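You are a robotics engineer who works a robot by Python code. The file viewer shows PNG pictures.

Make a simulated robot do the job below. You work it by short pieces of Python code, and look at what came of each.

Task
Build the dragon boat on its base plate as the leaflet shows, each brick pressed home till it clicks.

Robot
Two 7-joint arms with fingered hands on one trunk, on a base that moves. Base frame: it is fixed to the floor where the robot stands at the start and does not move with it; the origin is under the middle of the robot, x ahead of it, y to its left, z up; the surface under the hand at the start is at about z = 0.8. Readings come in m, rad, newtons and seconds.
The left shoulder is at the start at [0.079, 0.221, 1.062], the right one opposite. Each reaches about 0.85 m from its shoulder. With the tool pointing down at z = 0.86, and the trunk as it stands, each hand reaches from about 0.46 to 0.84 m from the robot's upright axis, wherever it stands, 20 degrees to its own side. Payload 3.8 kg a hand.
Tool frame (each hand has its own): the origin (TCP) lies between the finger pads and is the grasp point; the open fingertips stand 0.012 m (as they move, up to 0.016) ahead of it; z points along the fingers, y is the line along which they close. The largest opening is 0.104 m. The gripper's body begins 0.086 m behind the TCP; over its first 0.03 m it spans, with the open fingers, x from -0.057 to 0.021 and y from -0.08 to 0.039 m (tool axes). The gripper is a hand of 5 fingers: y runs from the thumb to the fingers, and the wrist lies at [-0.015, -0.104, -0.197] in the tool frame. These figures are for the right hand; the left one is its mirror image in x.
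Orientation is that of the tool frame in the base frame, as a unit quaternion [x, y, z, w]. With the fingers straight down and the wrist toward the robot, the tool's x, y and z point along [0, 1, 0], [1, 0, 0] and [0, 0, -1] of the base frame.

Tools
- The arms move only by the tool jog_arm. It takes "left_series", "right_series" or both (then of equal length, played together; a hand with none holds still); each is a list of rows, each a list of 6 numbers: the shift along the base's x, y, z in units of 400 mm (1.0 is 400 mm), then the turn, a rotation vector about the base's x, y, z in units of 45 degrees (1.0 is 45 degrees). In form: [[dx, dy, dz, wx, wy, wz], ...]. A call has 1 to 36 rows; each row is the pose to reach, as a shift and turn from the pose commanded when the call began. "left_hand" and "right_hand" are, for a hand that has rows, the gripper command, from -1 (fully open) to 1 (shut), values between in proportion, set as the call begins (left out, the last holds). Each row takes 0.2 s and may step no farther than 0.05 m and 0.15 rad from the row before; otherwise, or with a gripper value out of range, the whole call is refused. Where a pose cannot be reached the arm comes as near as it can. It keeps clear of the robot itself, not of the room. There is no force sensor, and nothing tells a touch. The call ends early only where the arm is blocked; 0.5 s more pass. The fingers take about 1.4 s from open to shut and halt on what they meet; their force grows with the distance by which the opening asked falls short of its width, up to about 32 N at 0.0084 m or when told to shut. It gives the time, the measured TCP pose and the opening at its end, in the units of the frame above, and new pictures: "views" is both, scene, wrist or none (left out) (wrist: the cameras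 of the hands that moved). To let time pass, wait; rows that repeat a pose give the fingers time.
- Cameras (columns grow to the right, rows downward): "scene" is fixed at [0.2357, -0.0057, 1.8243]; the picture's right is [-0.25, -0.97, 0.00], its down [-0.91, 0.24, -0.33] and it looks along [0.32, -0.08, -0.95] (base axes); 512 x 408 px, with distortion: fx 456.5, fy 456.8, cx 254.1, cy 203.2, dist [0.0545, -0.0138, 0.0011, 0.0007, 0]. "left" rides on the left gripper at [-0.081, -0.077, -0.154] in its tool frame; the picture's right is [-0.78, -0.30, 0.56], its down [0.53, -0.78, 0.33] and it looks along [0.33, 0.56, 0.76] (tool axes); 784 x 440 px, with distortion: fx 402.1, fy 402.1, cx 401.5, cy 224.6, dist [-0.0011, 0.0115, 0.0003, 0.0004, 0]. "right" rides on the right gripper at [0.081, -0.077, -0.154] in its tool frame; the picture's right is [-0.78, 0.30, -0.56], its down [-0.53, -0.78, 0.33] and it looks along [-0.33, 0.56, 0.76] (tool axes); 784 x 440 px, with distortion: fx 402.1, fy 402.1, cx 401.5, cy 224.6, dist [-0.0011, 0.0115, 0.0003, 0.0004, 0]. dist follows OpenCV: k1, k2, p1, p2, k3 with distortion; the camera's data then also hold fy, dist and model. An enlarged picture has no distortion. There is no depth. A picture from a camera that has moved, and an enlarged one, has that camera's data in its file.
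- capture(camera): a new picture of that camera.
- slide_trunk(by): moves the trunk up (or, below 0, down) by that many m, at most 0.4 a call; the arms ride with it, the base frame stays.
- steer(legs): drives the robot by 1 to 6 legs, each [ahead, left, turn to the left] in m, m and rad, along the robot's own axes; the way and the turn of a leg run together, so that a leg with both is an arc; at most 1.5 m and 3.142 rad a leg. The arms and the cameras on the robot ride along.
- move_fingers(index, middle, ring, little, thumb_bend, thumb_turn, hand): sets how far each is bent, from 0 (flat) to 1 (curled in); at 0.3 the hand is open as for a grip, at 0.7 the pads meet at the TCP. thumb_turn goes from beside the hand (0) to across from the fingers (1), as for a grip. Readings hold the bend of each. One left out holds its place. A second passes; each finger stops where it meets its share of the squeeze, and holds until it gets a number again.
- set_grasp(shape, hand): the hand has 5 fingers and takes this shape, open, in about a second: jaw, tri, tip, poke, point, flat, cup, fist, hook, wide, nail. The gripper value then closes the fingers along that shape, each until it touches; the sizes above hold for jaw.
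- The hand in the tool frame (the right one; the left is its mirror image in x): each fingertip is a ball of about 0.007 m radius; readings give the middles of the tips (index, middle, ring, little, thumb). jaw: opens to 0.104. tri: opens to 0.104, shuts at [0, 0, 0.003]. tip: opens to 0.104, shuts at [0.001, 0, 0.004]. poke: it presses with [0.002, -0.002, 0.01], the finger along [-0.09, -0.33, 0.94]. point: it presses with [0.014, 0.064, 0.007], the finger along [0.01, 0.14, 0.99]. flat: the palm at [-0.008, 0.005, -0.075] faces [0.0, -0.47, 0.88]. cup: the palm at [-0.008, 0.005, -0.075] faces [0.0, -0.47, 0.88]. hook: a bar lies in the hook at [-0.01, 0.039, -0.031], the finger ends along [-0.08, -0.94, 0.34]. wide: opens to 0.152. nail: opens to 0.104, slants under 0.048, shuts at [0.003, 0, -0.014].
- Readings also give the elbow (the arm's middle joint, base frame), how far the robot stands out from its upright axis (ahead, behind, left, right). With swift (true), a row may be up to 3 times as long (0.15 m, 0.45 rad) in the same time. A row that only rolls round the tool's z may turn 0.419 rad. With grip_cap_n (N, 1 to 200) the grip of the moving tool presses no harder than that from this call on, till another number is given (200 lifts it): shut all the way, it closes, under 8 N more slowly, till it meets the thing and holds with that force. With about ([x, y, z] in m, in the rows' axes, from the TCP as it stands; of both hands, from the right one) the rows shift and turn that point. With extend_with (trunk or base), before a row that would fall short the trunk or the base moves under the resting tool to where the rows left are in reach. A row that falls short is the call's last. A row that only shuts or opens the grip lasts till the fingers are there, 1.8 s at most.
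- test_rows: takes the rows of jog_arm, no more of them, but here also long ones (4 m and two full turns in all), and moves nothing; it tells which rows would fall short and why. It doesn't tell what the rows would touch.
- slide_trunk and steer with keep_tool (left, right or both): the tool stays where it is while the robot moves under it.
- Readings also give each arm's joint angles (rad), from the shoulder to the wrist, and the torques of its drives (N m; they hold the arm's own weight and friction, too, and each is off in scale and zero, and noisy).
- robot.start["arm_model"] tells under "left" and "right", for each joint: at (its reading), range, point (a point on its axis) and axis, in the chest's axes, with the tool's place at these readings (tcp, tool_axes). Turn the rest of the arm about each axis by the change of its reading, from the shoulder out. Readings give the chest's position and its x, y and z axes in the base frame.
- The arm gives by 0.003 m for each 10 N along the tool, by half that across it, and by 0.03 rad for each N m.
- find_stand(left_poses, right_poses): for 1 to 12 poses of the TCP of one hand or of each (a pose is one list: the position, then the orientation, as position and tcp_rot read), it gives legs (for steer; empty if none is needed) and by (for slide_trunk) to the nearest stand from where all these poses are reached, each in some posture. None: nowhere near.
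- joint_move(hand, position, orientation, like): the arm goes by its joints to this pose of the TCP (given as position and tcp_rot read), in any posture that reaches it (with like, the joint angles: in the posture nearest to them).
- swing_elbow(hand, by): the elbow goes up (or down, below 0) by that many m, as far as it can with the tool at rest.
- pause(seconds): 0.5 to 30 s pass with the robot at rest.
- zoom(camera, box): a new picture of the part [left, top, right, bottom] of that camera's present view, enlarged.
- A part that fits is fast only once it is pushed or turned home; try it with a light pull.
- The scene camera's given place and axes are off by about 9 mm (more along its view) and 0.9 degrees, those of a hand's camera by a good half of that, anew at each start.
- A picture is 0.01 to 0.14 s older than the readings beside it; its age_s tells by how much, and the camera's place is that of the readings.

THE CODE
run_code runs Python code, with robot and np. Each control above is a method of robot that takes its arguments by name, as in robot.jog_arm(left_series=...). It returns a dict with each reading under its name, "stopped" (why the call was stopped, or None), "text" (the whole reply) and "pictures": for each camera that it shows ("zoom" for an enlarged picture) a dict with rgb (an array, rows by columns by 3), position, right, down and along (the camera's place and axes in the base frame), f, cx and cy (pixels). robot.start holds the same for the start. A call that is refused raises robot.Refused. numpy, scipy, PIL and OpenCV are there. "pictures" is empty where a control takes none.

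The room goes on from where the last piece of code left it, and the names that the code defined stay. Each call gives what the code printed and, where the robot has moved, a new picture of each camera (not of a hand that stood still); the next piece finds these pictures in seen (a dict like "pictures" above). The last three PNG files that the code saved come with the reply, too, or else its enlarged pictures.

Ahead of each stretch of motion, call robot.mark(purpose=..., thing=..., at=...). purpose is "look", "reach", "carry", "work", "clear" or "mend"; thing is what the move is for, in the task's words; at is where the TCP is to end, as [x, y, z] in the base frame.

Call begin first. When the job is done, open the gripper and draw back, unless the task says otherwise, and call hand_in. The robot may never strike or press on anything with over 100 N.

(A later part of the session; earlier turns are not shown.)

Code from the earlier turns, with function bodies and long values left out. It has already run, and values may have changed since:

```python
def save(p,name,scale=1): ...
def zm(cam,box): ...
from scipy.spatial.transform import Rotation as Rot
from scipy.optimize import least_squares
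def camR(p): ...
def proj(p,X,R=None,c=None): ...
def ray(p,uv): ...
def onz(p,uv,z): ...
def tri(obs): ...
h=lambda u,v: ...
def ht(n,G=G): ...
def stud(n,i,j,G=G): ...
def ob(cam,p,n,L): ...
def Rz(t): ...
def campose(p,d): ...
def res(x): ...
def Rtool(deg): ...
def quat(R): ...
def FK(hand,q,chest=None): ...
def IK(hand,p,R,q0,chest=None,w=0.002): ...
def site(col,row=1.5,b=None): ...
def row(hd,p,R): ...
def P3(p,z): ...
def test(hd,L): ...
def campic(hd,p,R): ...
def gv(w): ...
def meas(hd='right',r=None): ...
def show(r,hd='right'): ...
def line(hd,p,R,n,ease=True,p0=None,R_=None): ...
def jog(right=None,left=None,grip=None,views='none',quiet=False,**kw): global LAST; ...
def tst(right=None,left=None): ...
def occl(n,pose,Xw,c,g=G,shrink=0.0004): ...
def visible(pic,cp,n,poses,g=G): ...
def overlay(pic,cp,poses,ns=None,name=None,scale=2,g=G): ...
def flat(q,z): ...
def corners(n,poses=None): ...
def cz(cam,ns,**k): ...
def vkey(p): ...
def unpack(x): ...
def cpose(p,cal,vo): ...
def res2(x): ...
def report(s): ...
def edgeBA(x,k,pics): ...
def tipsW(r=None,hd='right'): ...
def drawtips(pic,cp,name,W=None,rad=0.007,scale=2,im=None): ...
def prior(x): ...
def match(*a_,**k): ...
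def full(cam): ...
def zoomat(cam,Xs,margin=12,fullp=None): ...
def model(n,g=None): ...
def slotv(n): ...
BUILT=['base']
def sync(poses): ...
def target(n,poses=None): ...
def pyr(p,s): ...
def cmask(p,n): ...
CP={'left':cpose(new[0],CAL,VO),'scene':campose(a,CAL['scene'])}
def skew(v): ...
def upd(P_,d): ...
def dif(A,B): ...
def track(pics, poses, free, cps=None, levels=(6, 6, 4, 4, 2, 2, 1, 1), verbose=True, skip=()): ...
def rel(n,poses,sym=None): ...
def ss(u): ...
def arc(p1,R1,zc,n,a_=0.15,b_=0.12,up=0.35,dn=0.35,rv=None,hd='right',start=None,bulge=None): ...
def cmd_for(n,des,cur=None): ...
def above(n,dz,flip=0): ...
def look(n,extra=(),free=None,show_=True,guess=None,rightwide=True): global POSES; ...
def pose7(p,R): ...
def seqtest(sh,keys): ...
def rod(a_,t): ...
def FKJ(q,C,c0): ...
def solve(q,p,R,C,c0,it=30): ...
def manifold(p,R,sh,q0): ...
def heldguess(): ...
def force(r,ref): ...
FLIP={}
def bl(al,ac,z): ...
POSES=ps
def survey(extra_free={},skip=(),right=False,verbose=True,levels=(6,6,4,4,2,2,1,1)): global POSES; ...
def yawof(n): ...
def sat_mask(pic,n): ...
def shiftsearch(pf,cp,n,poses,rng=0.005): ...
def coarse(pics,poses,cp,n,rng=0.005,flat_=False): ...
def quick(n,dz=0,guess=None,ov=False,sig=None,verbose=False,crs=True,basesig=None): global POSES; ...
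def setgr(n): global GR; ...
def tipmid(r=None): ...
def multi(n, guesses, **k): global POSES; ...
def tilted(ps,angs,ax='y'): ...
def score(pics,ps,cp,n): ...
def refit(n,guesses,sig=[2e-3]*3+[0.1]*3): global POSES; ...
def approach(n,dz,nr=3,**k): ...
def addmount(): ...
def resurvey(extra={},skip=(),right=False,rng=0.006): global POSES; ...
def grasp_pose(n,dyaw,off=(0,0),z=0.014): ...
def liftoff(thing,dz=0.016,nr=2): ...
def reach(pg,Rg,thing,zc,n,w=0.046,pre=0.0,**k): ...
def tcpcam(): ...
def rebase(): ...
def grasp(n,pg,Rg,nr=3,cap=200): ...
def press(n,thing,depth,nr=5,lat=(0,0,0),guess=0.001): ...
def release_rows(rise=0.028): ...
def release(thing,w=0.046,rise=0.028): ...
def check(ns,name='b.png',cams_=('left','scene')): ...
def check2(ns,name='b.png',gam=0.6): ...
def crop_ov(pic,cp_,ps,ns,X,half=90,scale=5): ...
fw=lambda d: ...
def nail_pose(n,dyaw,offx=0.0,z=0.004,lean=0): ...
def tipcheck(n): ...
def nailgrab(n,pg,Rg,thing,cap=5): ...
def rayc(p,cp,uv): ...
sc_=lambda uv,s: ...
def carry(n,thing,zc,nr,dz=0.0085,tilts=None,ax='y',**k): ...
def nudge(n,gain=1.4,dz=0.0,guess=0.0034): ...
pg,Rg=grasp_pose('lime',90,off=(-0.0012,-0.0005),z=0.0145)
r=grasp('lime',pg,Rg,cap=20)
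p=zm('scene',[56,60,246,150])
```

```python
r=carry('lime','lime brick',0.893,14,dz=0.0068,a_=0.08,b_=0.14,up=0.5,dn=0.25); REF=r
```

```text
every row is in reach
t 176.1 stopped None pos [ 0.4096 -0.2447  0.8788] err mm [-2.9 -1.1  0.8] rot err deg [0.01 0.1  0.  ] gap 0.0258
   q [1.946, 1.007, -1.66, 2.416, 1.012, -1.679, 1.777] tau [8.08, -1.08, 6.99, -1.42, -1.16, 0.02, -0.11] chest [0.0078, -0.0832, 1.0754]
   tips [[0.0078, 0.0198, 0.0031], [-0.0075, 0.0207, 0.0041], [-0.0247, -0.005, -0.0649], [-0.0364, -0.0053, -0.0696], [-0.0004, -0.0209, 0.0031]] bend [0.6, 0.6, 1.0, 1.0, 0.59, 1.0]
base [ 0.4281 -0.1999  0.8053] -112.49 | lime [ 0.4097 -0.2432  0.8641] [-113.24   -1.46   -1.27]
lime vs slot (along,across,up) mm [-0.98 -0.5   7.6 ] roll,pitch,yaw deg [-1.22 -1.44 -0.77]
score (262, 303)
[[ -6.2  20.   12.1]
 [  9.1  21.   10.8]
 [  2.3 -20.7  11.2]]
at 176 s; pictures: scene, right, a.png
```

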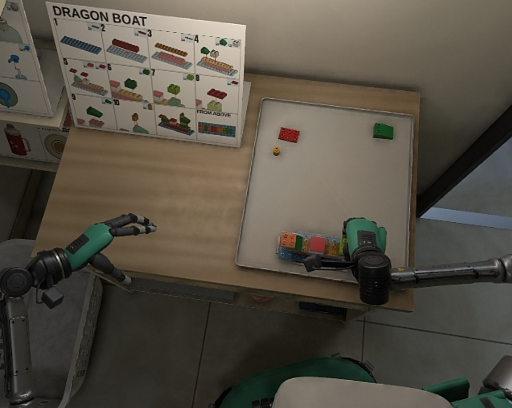

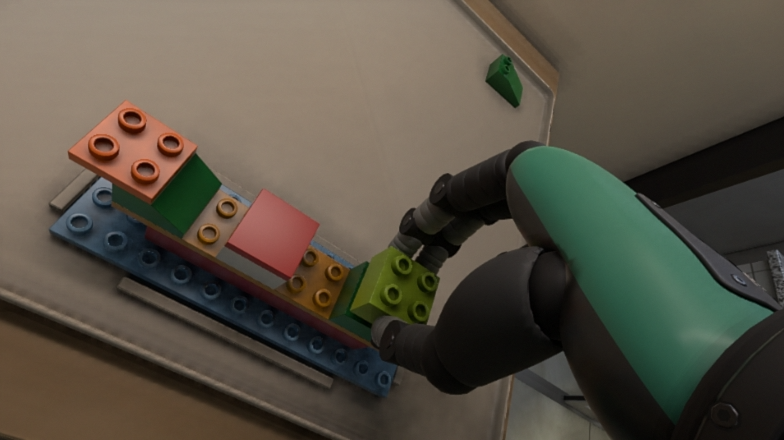

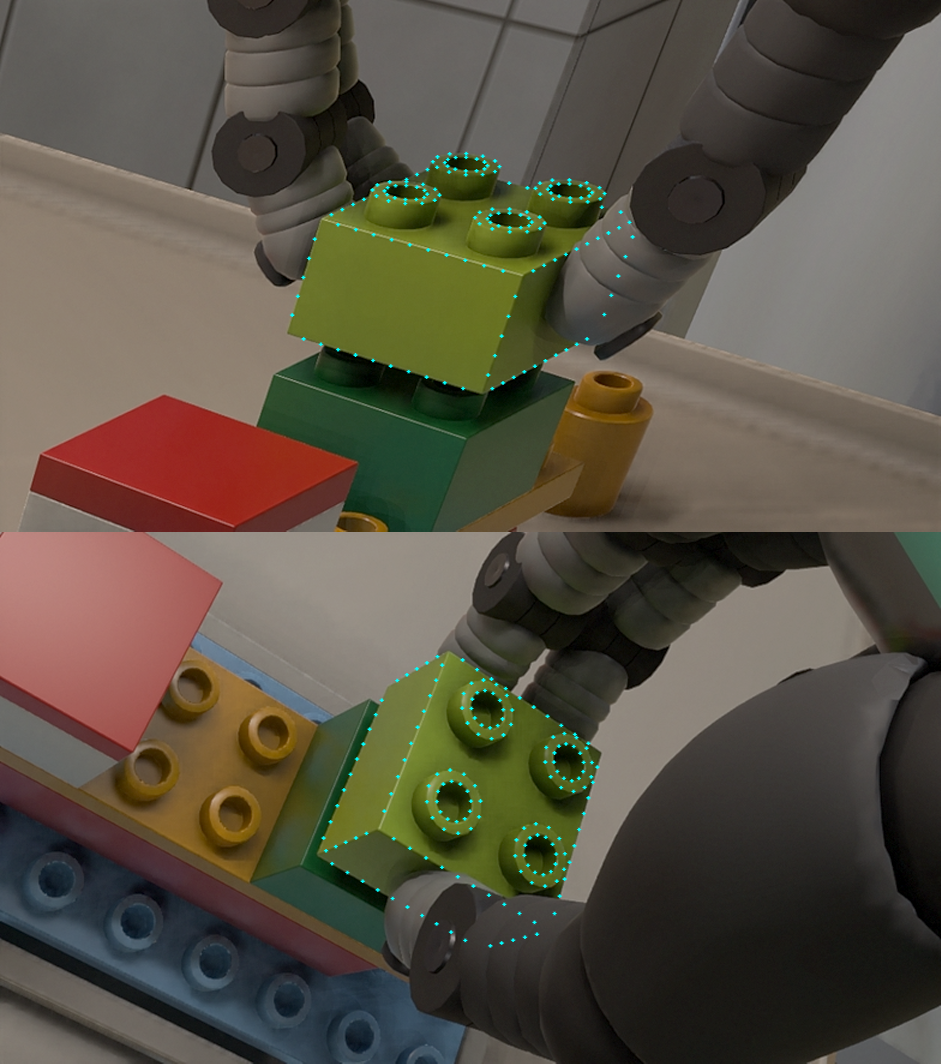

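```python
def settle(n,z1=0.0052,z2=0.002,guess=0.0034,lat=np.zeros(3)):
    f=FLIP.get(n,0); a_,b_=cmd_for(n,above(n,z1,f)),cmd_for(n,above(n,z2,f))
    r=jog([(a_[0]+lat,a_[1]),((a_[0]+b_[0])/2+lat,a_[1]),(b_[0]+lat,b_[1])]); force(r,REF); quick(n,guess=above(n,guess,f),crs=False); print(score(LP[:2],POSES,CP,n)); return r
r=settle('lime')
```

```text
t 176.9 stopped None pos [ 0.4122 -0.2466  0.8747] err mm [ 0.  -1.7  2.2] rot err deg [-0.06 -0.03  0.06] gap 0.0258
   q [1.932, 1.04, -1.672, 2.443, 0.958, -1.649, 1.78] tau [6.85, -0.21, 5.61, -0.37, -0.71, 0.16, -0.08] chest [0.0077, -0.0831, 1.0755]
   tips [[0.0078, 0.0198, 0.0031], [-0.0075, 0.0207, 0.0041], [-0.0247, -0.005, -0.0649], [-0.0364, -0.0053, -0.0696], [-0.0004, -0.0209, 0.0031]] bend [0.6, 0.6, 1.0, 1.0, 0.59, 1.0]
force by hand N [-1.1  0.5 -2.9]
base [ 0.4281 -0.1999  0.8053] -112.5 | lime [ 0.4105 -0.245   0.8605] [-112.34   -0.22   -0.35]
lime vs slot (along,across,up) mm [0.41 0.93 4.05] roll,pitch,yaw deg [-0.29 -0.2   0.16]
(251, 302)
at 177 s; pictures: scene, right, a.png
```

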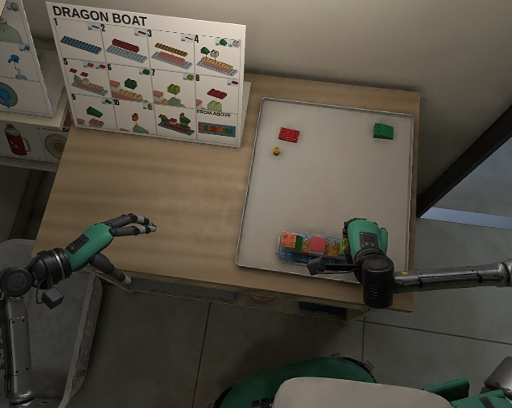

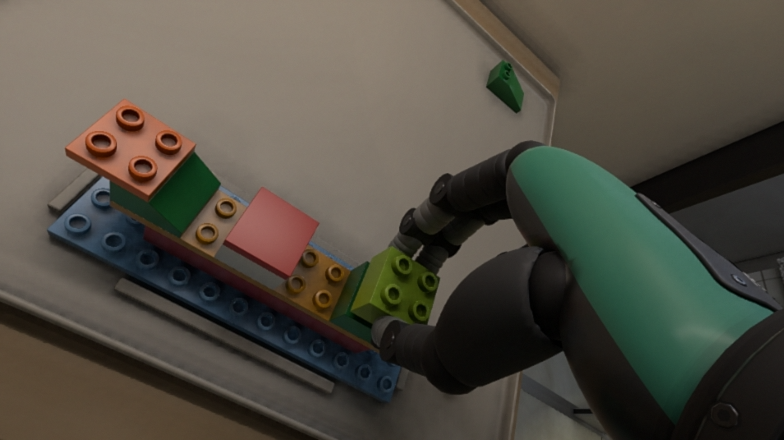

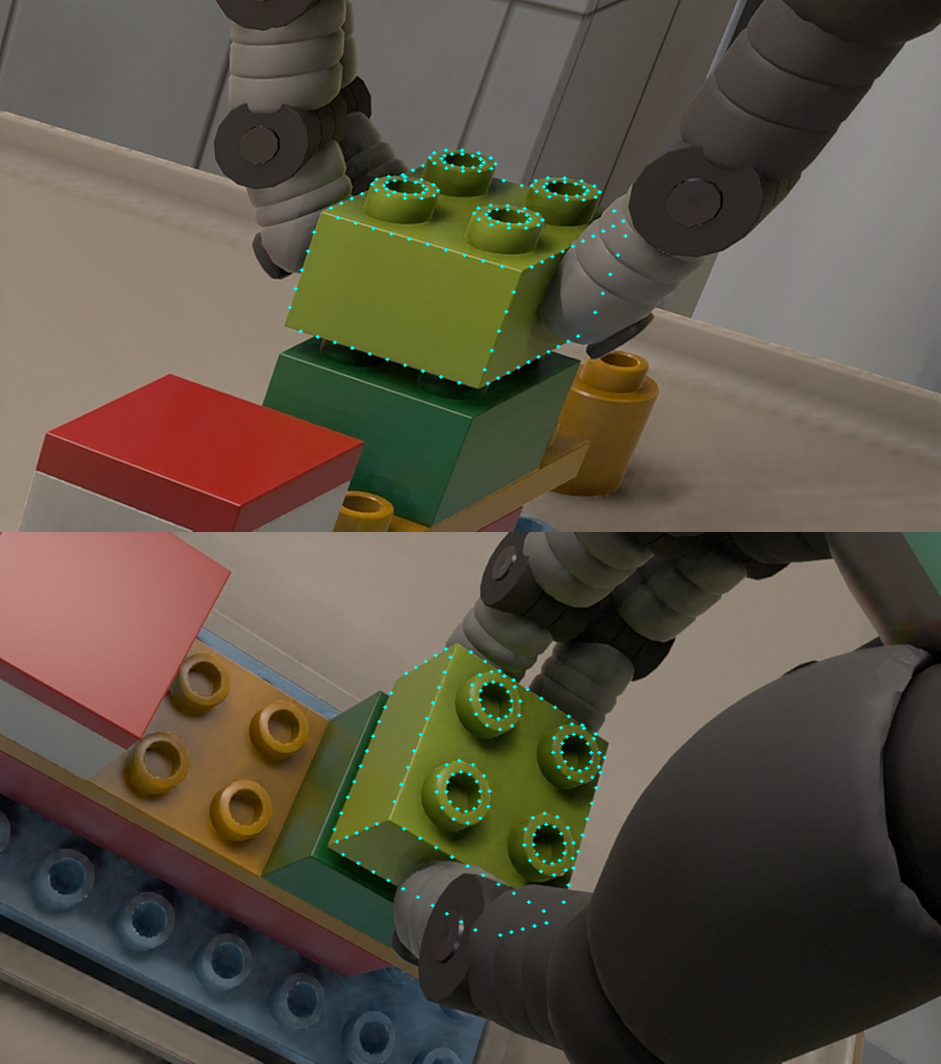

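```python
r=nudge('lime',1.5)
```

```text
t 177.4 stopped None pos [ 0.4117 -0.2453  0.8743] err mm [ 0.6 -1.5  1.8] rot err deg [ 0.04  0.03 -0.03] gap 0.0259
   q [1.93, 1.035, -1.672, 2.443, 0.958, -1.651, 1.785] tau [6.97, -1.45, 5.82, -0.56, -0.84, 0.05, -0.09] chest [0.0075, -0.0832, 1.0754]
   tips [[0.0078, 0.0198, 0.0031], [-0.0078, 0.0197, 0.0032], [-0.0247, -0.005, -0.0649], [-0.0364, -0.0053, -0.0696], [-0.0004, -0.0209, 0.0031]] bend [0.6, 0.61, 1.0, 1.0, 0.59, 1.0]
force by hand N [-1.   0.4 -2.3]
base [ 0.4281 -0.2     0.8053] -112.5 | lime [ 0.4105 -0.2446  0.8605] [-111.96   -0.28   -0.52]
lime vs slot (along,across,up) mm [0.03 0.71 4.04] roll,pitch,yaw deg [-0.46 -0.26  0.54]
(254, 304)
at 177 s; pictures: scene, a.png
```

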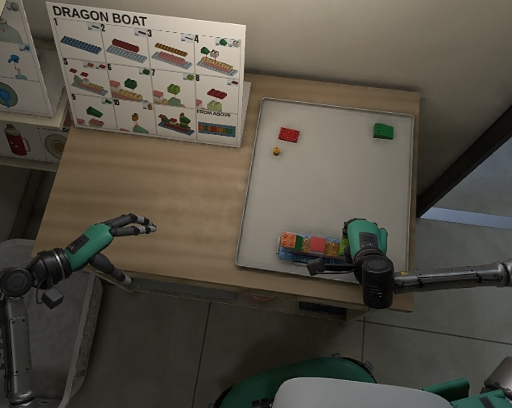

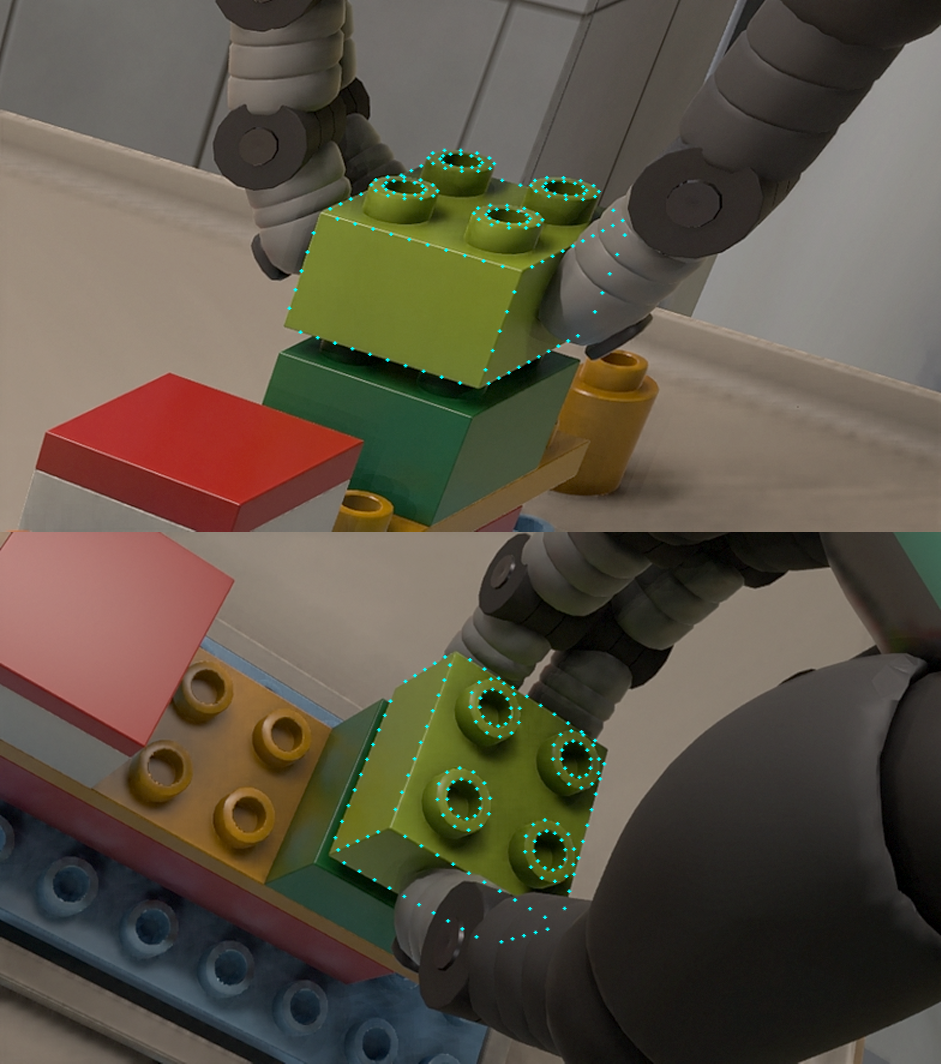

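```python
r=nudge('lime',1.9)
```

```text
t 177.8 stopped None pos [ 0.4113 -0.2451  0.8743] err mm [ 1.4 -1.9  1.8] rot err deg [ 0.04  0.03 -0.03] gap 0.0259
   q [1.93, 1.035, -1.672, 2.445, 0.956, -1.653, 1.787] tau [7.21, -0.56, 6.0, -0.2, -0.42, 0.04, -0.07] chest [0.0077, -0.0832, 1.0754]
   tips [[0.0078, 0.0198, 0.0031], [-0.0078, 0.0197, 0.0032], [-0.0247, -0.005, -0.0649], [-0.0364, -0.0053, -0.0696], [-0.0004, -0.0209, 0.0031]] bend [0.6, 0.61, 1.0, 1.0, 0.59, 1.0]
force by hand N [-3.   0.4 -1.3]
base [ 0.4282 -0.2     0.8053] -112.5 | lime [ 0.4099 -0.2444  0.8597] [-112.26   -0.63    0.08]
lime vs slot (along,across,up) mm [-0.02  0.    3.2 ] roll,pitch,yaw deg [ 0.15 -0.61  0.24]
(267, 302)
at 178 s; pictures: scene, a.png
```

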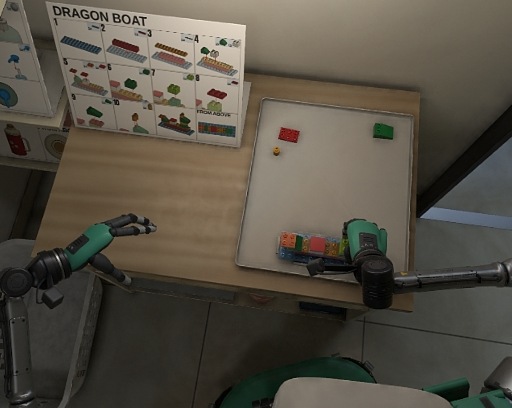

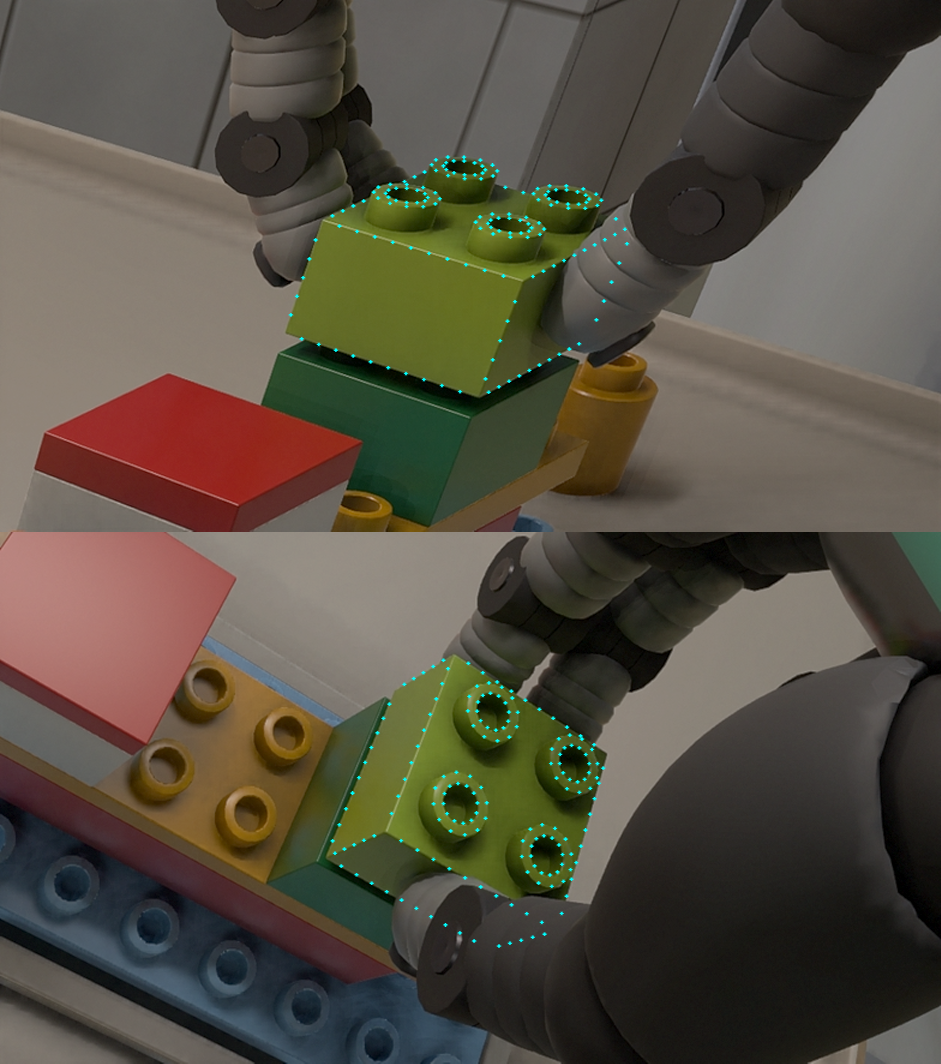

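```python
r=press('lime','the lime brick',0.0098,nr=4,lat=fw(0.002))
```

```text
t 179.0 stopped None pos [ 0.4116 -0.2454  0.8698] err mm [-0.1 -1.3 10.3] rot err deg [ 0.12 -0.51  0.14] gap 0.0267
   q [1.911, 1.044, -1.677, 2.447, 0.927, -1.635, 1.798] tau [2.46, -0.61, 0.22, -0.52, 1.32, 0.16, -0.22] chest [0.0062, -0.0829, 1.0743]
   tips [[0.0088, 0.0191, 0.0032], [-0.0094, 0.019, 0.003], [-0.0248, -0.0038, -0.0651], [-0.0364, -0.0053, -0.0696], [-0.0005, -0.0207, 0.002]] bend [0.61, 0.61, 1.0, 1.0, 0.59, 1.0]
force by hand N [ -2.2   0.3 -17.5]
base [ 0.4282 -0.1997  0.8053] -112.56 | lime [ 0.4099 -0.2441  0.8563] [-112.37   -0.19   -0.05]
lime vs slot (along,across,up) mm [ 0.02  0.03 -0.15] roll,pitch,yaw deg [ 0.02 -0.17  0.19]
score (261, 306)
at 179 s; pictures: scene, right, a.png
```

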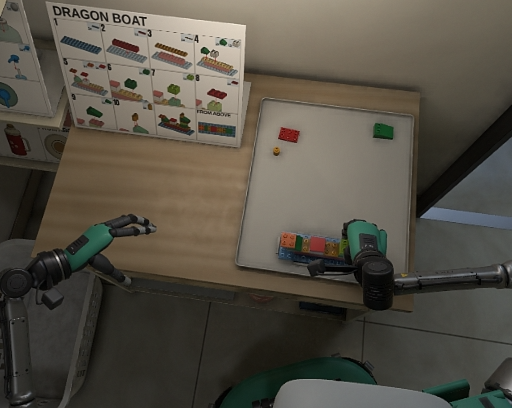

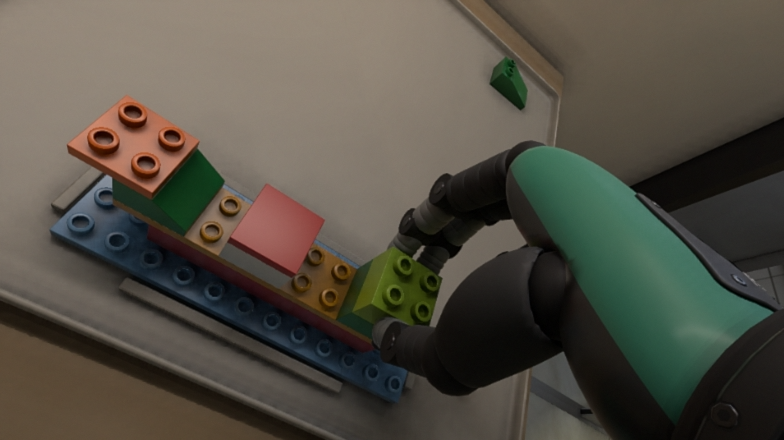

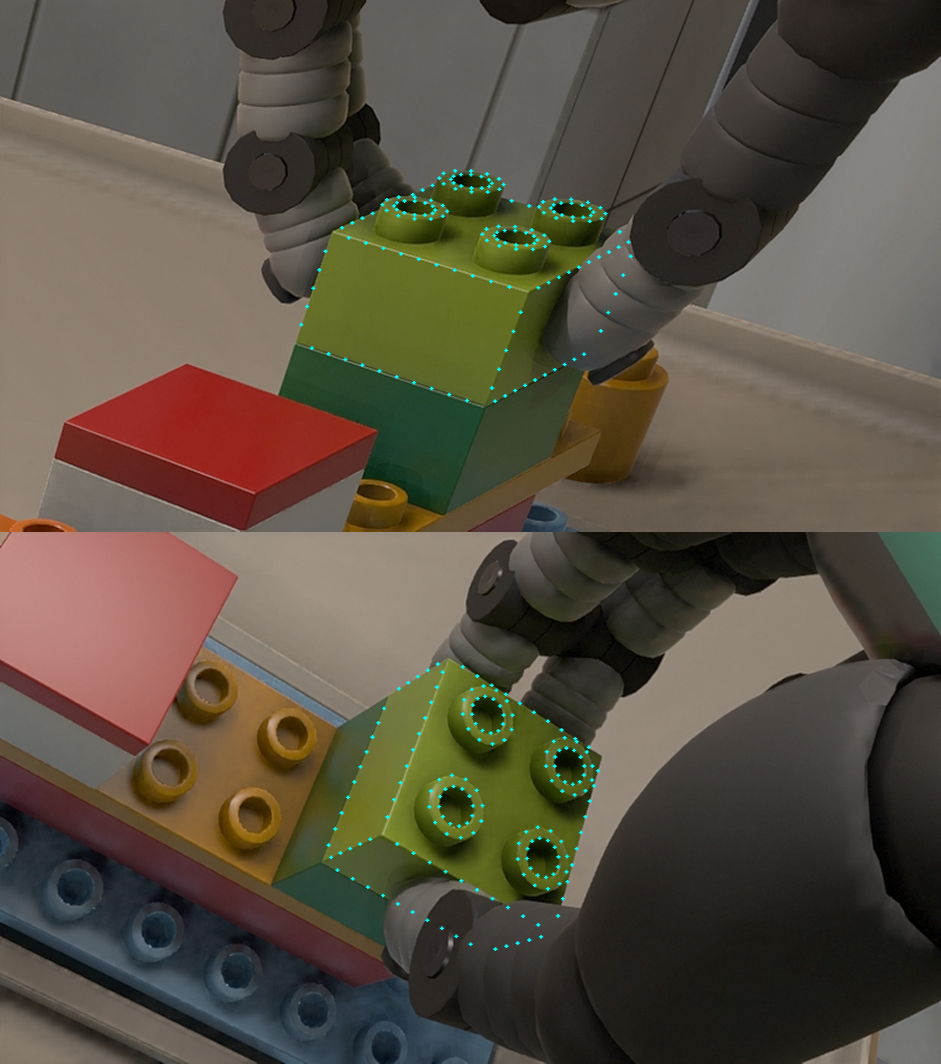

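```python
BUILT.append('lime'); sync(POSES)
r=release('lime brick',0.046,0.034)
LAST=robot.set_grasp(shape='nail',hand='right')
pg,Rg=nail_pose('red3',90,offx=-0.003); print(pg)
r=reach(pg,Rg,'red 2x3 plate',0.904,14,w=0.041,pre=0.026,a_=0.0,b_=0.2,up=0.2,dn=0.7); REF=r
tipcheck('red3')
R,t=POSES['red3']; print('rA in red3 frame',((POSES['rA'][1]-t)@R*1e3).round(1))
fr_=full('right'); fl=full('left'); C_=np.concatenate([corners('red3'),corners('rA')])
im=np.concatenate([zoomat('left',C_,margin=20,fullp=fl)['rgb'],zoomat('right',C_,margin=50,fullp=fr_)['rgb']],0); save(im,'b.png',1.3)
```

```text
[ 0.7292 -0.2094  0.7947]
every row is in reach
t 184.7 stopped None pos [ 0.7297 -0.211   0.8217] err mm [ 0.5 -1.6  1. ] rot err deg [ 0.1   0.06 -0.04] gap 0.0408
   q [1.765, 0.18, -1.644, 0.756, 0.998, -1.199, 1.21] tau [16.04, 0.05, 5.18, -0.63, -1.1, 0.3, -0.06] chest [0.0075, -0.0826, 1.0735]
   tips [[0.001, 0.0266, -0.0128], [-0.0094, -0.0042, -0.0468], [-0.0253, -0.0072, -0.0549], [-0.0372, -0.0081, -0.0624], [0.0013, -0.0293, -0.0147]] bend [0.64, 0.93, 0.95, 0.96, 0.42, 1.0]
base [ 0.4274 -0.1995  0.8053] -112.64 | red3 [ 0.7307 -0.2054  0.8053] [-118.09    0.      0.  ]
red3 vs slot (along,across,up) mm [-167.36  282.18  -69.98] roll,pitch,yaw deg [ 0.07  0.02 -5.45]
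tcp by camera [ 0.7287 -0.2105  0.821 ] minus cmd [-0.5 -1.1  0.3]
tips in part frame mm
 [[  4.5  27.3  28.4]
 [ 14.9  -3.5  62.5]
 [ 30.8  -6.4  70.6]
 [ 42.7  -7.3  78.1]
 [  4.2 -28.6  30.4]]
rA in red3 frame [-19.5 -54.2  -0. ]
at 185 s; pictures: scene, right, a.png, b.png
```

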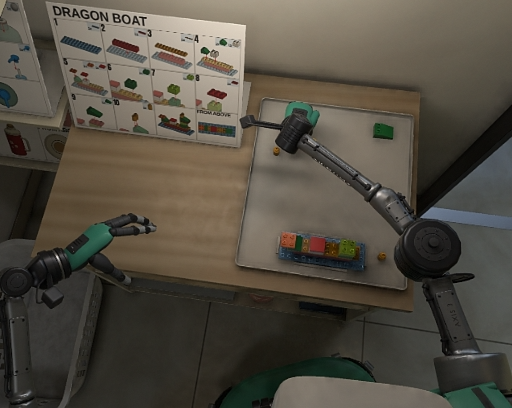

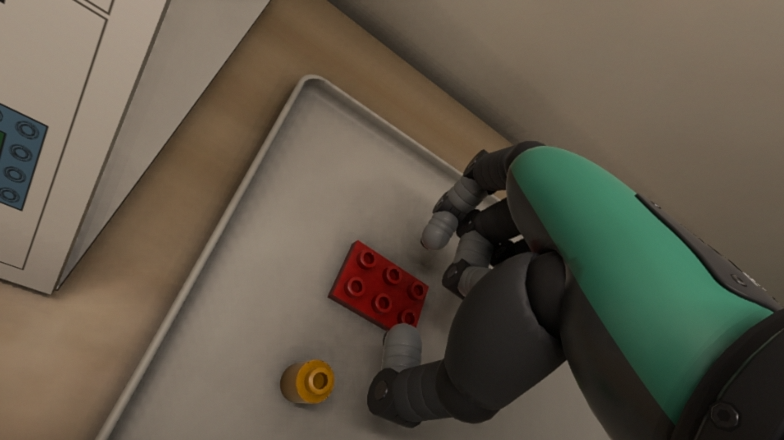

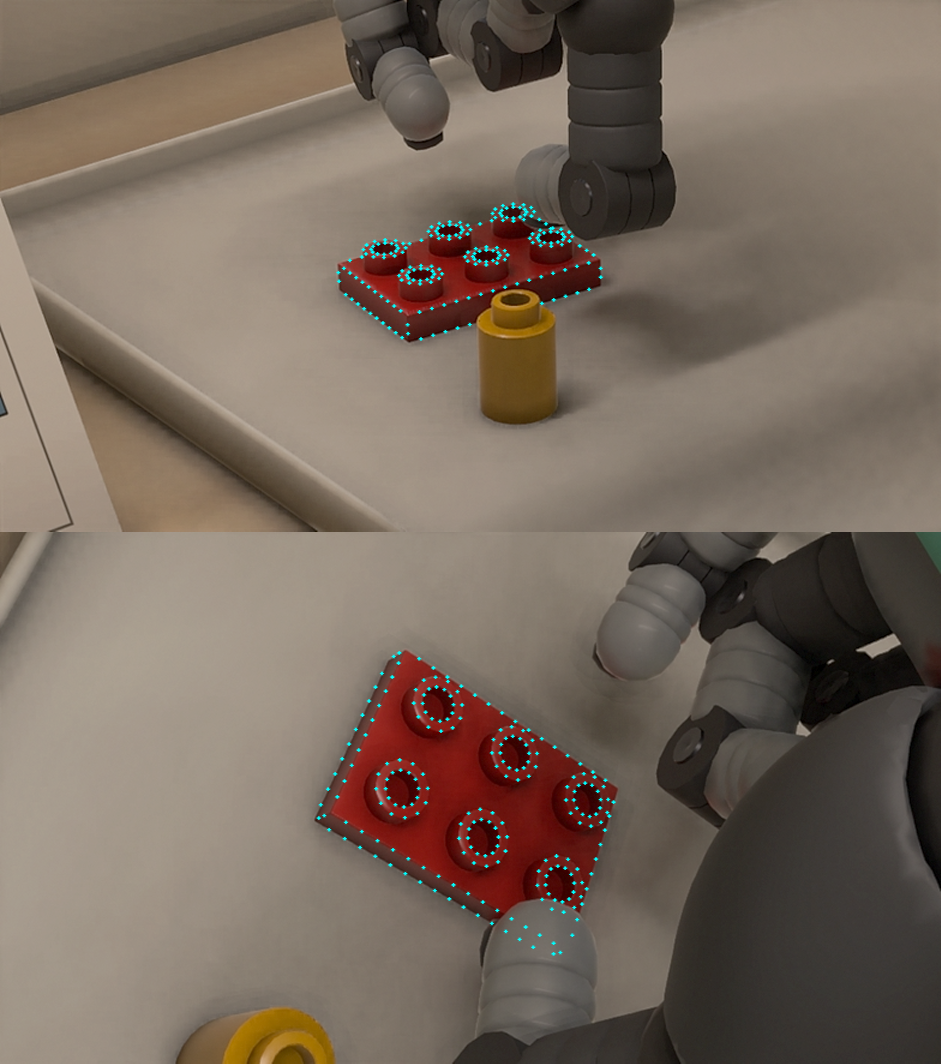

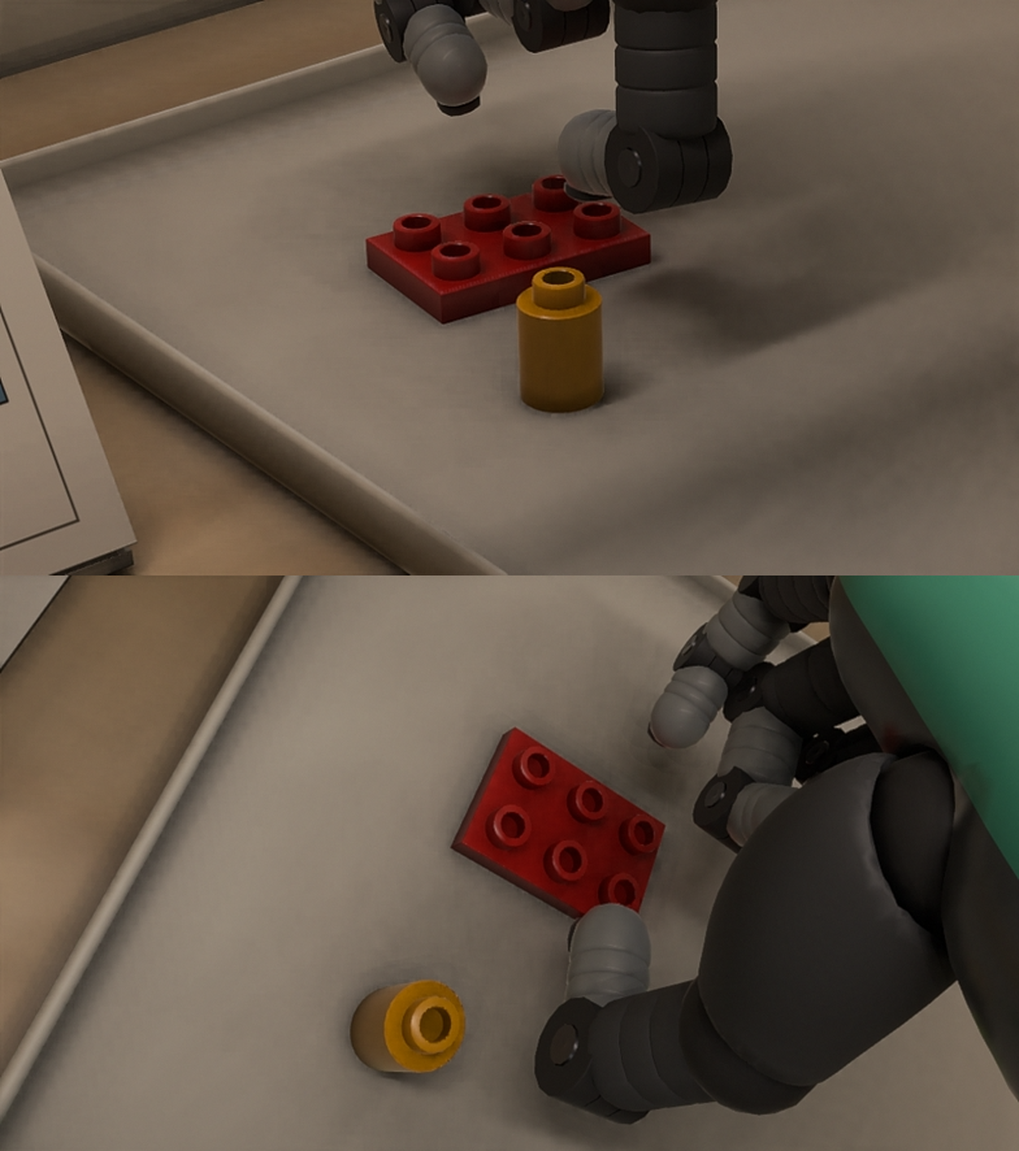

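```python
pl=zoomat('left',C_,margin=20,fullp=fl); pr=zoomat('right',C_,margin=50,fullp=fr_)
def tri2(obs,x0):
    f=lambda X: np.concatenate([proj(p,X[None],*CP[p['cam']])[0]-np.array(uv) for p,uv in obs])
    s=least_squares(f,x0,x_scale=1e-3); return s.x,s.fun.round(1)
R,t=POSES['red3']
X,e=tri2([(pl,(630/1.3,162/1.3)),(pr,(565/1.3,1045/1.3-pl['rgb'].shape[0]))],t); print('knuckle cap',((X-t)@R*1e3).round(1),e)
X2,e=tri2([(pl,(559/1.3,276/1.3)),(pr,(436/1.3,1022/1.3-pl['rgb'].shape[0]))],t); print('rA top',((X2-t)@R*1e3).round(1),e,X2)
```

```text
knuckle cap [ -2.2 -51.   39.3] [-1.1  0.5  0.9  0.7]
rA top [-19.2 -53.6  22.9] [-1.2  0.4  0.9  0.9] [ 0.6924 -0.1632  0.8282]
at 185 s; pictures: 986_zoom.png, 987_zoom.png
```

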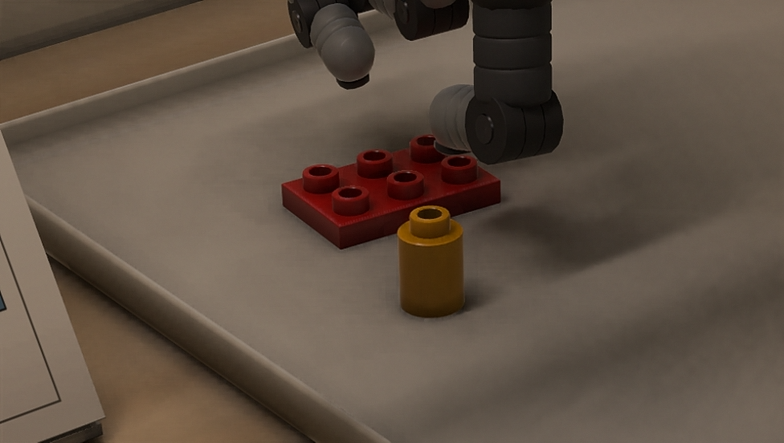

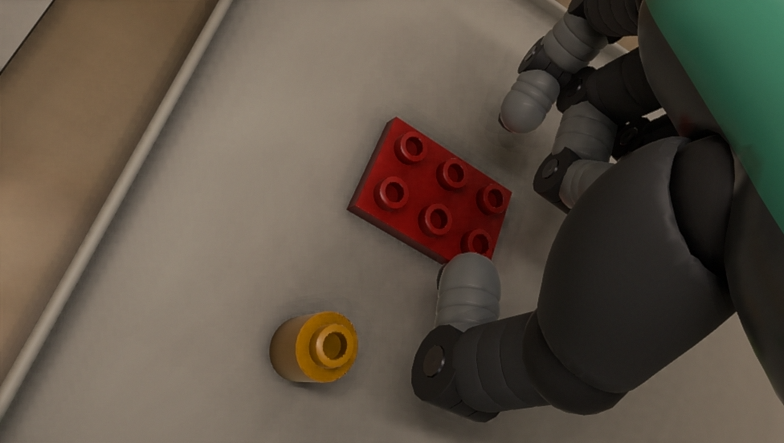

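```python
pg,Rg=nail_pose('red3',90,offx=0.0003)
r=nailgrab('red3',pg,Rg,'red 2x3 plate')
```

```text
force by hand N [-0.6  1.7 -4.2]
t 186.7 stopped None pos [ 0.7314 -0.2057  0.7968] err mm [0.8 0.7 2.1] rot err deg [ 0.02 -0.26 -0.07] gap 0.0322
   q [1.721, 0.15, -1.646, 0.707, 0.972, -1.159, 1.22] tau [13.91, -0.34, 4.42, -0.41, -0.24, 0.06, -0.13] chest [0.0093, -0.084, 1.0733]
   tips [[0.0019, 0.0211, -0.0145], [-0.0094, -0.0042, -0.0468], [-0.0253, -0.0072, -0.0549], [-0.0372, -0.0081, -0.0624], [0.0021, -0.0238, -0.0145]] bend [0.71, 0.93, 0.95, 0.96, 0.47, 1.0]
t 188.2 stopped None pos [ 0.7305 -0.2068  0.8168] err mm [-0.1 -0.4  1.1] rot err deg [ 0.12 -0.2  -0.07] gap 0.027
   q [1.775, 0.162, -1.681, 0.735, 1.028, -1.183, 1.215] tau [16.16, -0.66, 5.4, -1.31, -0.94, 0.23, -0.1] chest [0.0082, -0.0832, 1.0723]
   tips [[0.0021, 0.0201, -0.0147], [-0.0092, -0.003, -0.0563], [-0.0252, -0.0064, -0.0629], [-0.0374, -0.0068, -0.0693], [0.0018, -0.0223, -0.0147]] bend [0.71, 1.0, 1.0, 1.0, 0.5, 1.0]
base [ 0.4275 -0.1994  0.8053] -112.65 | red3 [ 0.7296 -0.2045  0.8243] [-118.2    -3.54   -0.03]
red3 vs slot (along,across,up) mm [-167.63  280.69  -51.02] roll,pitch,yaw deg [-0.13 -3.52 -5.55]
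score (303, 365)
[[ -0.1  21.9   7.3]
 [  0.3 -20.5   7.2]]
at 188 s; pictures: scene, right, a.png
```

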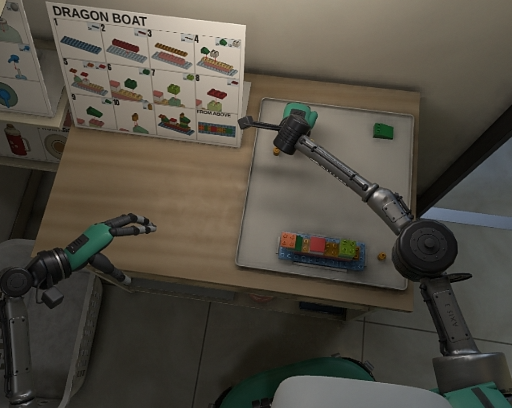

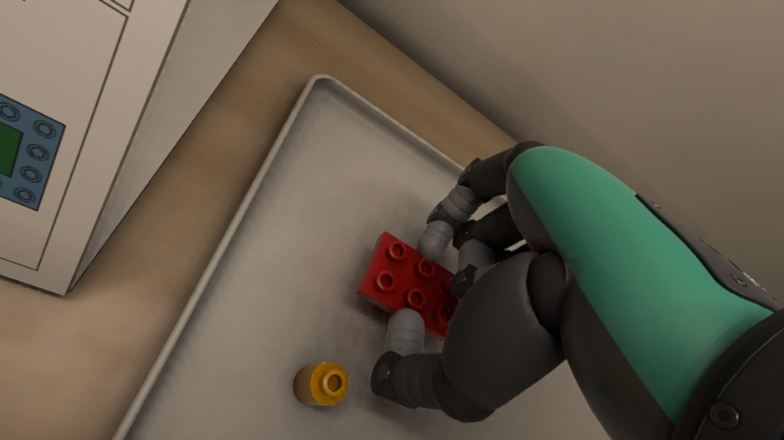

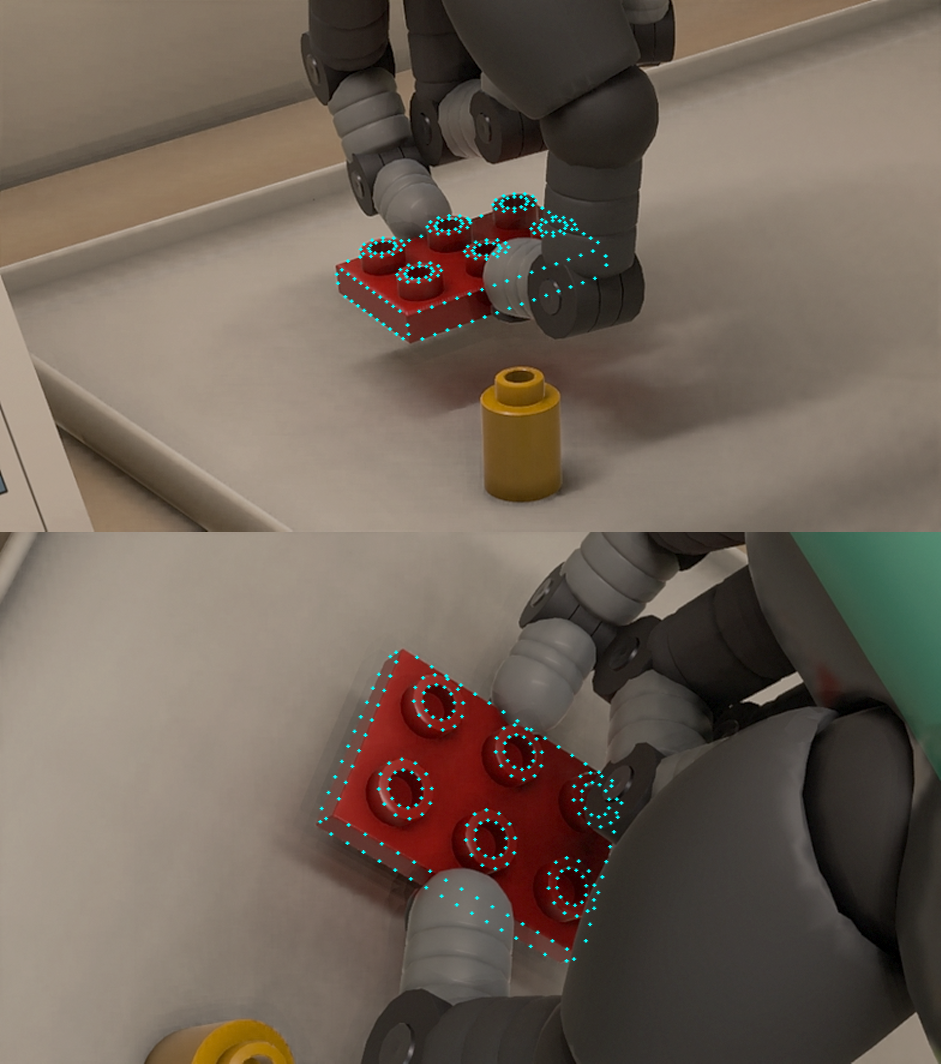

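```python
r=carry('red3','red 2x3 plate',0.890,15,dz=0.009,a_=0.05,b_=0.14,up=0.55,dn=0.22,tilts=[0,-4,-8,4,-14]); REF=r
```

```text
every row is in reach
t 191.5 stopped None pos [ 0.4068 -0.2542  0.8773] err mm [-0.6 -1.9  1.2] rot err deg [-0.19  0.21 -0.04] gap 0.027
   q [1.941, 1.108, -1.656, 2.473, 0.986, -1.616, 1.772] tau [7.54, -0.16, 6.93, -1.16, -1.15, 0.06, -0.12] chest [0.008, -0.0833, 1.0728]
   tips [[0.0021, 0.0201, -0.0147], [-0.0092, -0.003, -0.0563], [-0.0246, -0.0069, -0.0639], [-0.0365, -0.0062, -0.0687], [0.0018, -0.0223, -0.0147]] bend [0.71, 1.0, 1.0, 1.0, 0.5, 1.0]
base [ 0.4276 -0.1998  0.8053] -112.68 | red3 [ 0.4054 -0.2522  0.8846] [-112.99   -3.06   -0.75]
red3 vs slot (along,across,up) mm [ 0.97 -0.3   8.87] roll,pitch,yaw deg [-0.69 -3.04 -0.34]
score (306, 388)
[[  0.3  22.1   7.8]
 [ 16.3  -1.3  47.6]
 [  0.9 -20.3   7.3]]
at 192 s; pictures: scene, right, a.png
```

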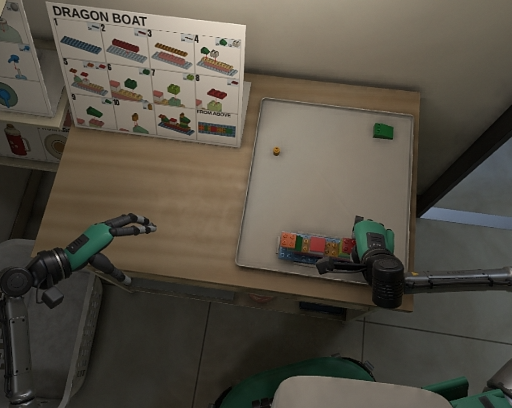

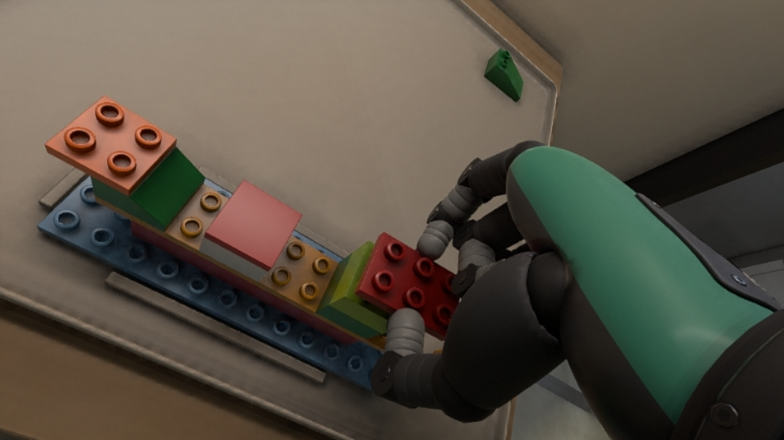

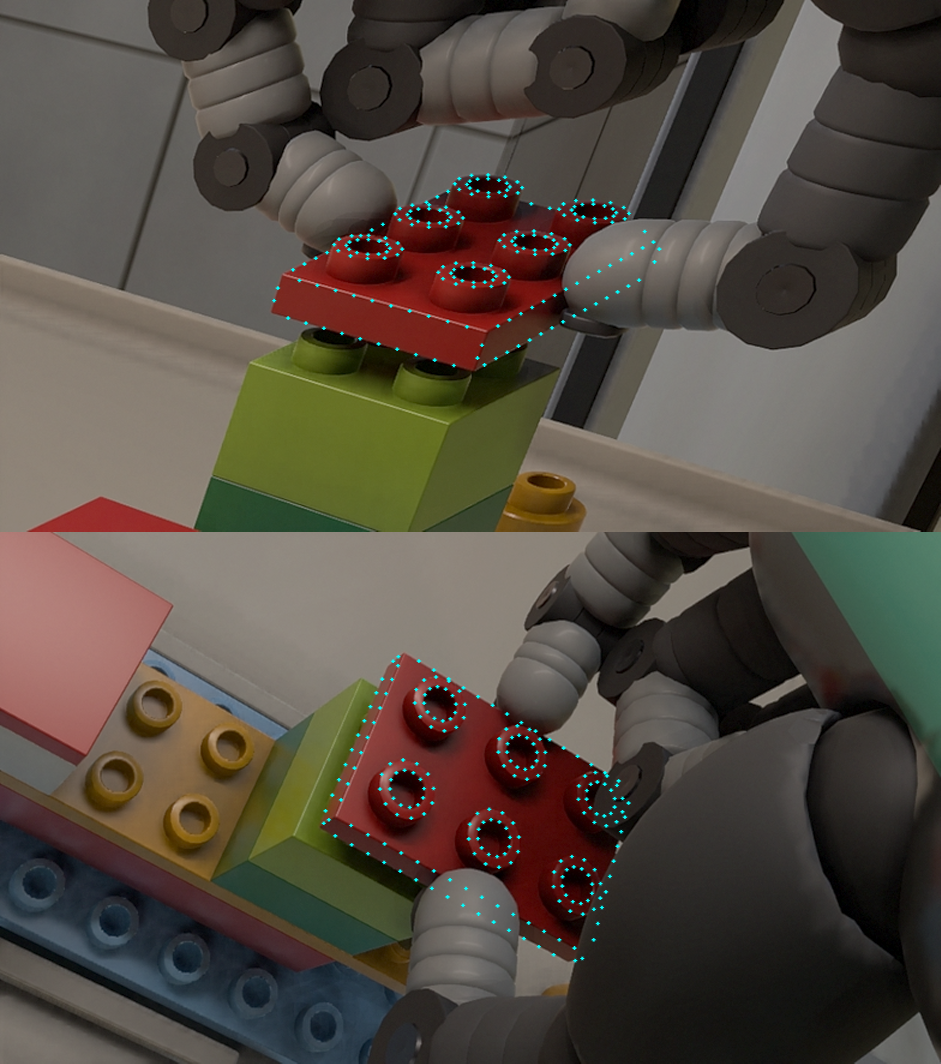

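```python
n='red3'
def pitched(des,a): return des[0]@Rot.from_euler('y',a,degrees=True).as_matrix(),des[1]
L=[cmd_for(n,pitched(above(n,z),-1.3)) for z in(0.0062,0.004,0.0022)]
tst(L); r=jog(L); force(r,REF); quick(n,guess=above(n,0.0036),crs=False); print(score(LP[:2],POSES,CP,n))
```

```text
every row is in reach
t 192.4 stopped None pos [ 0.4093 -0.2528  0.8722] err mm [ 1.  -1.4  2.8] rot err deg [-0.19 -0.09 -0.04] gap 0.0269
   q [1.92, 1.133, -1.667, 2.491, 0.932, -1.576, 1.784] tau [6.4, -1.19, 5.38, -1.08, -0.85, 0.07, -0.07] chest [0.0087, -0.0837, 1.0735]
   tips [[0.0021, 0.0201, -0.0147], [-0.0092, -0.003, -0.0563], [-0.0246, -0.0069, -0.0639], [-0.0365, -0.0062, -0.0687], [0.0018, -0.0223, -0.0147]] bend [0.71, 1.0, 1.0, 1.0, 0.5, 1.0]
force by hand N [ 0.7  0.5 -4.2]
base [ 0.4277 -0.1999  0.8053] -112.7 | red3 [ 0.4073 -0.2516  0.8797] [-112.46    0.13   -0.79]
red3 vs slot (along,across,up) mm [-0.4   0.98  4.05] roll,pitch,yaw deg [-0.72  0.15  0.24]
(292, 388)
at 192 s; pictures: scene, right, a.png
```

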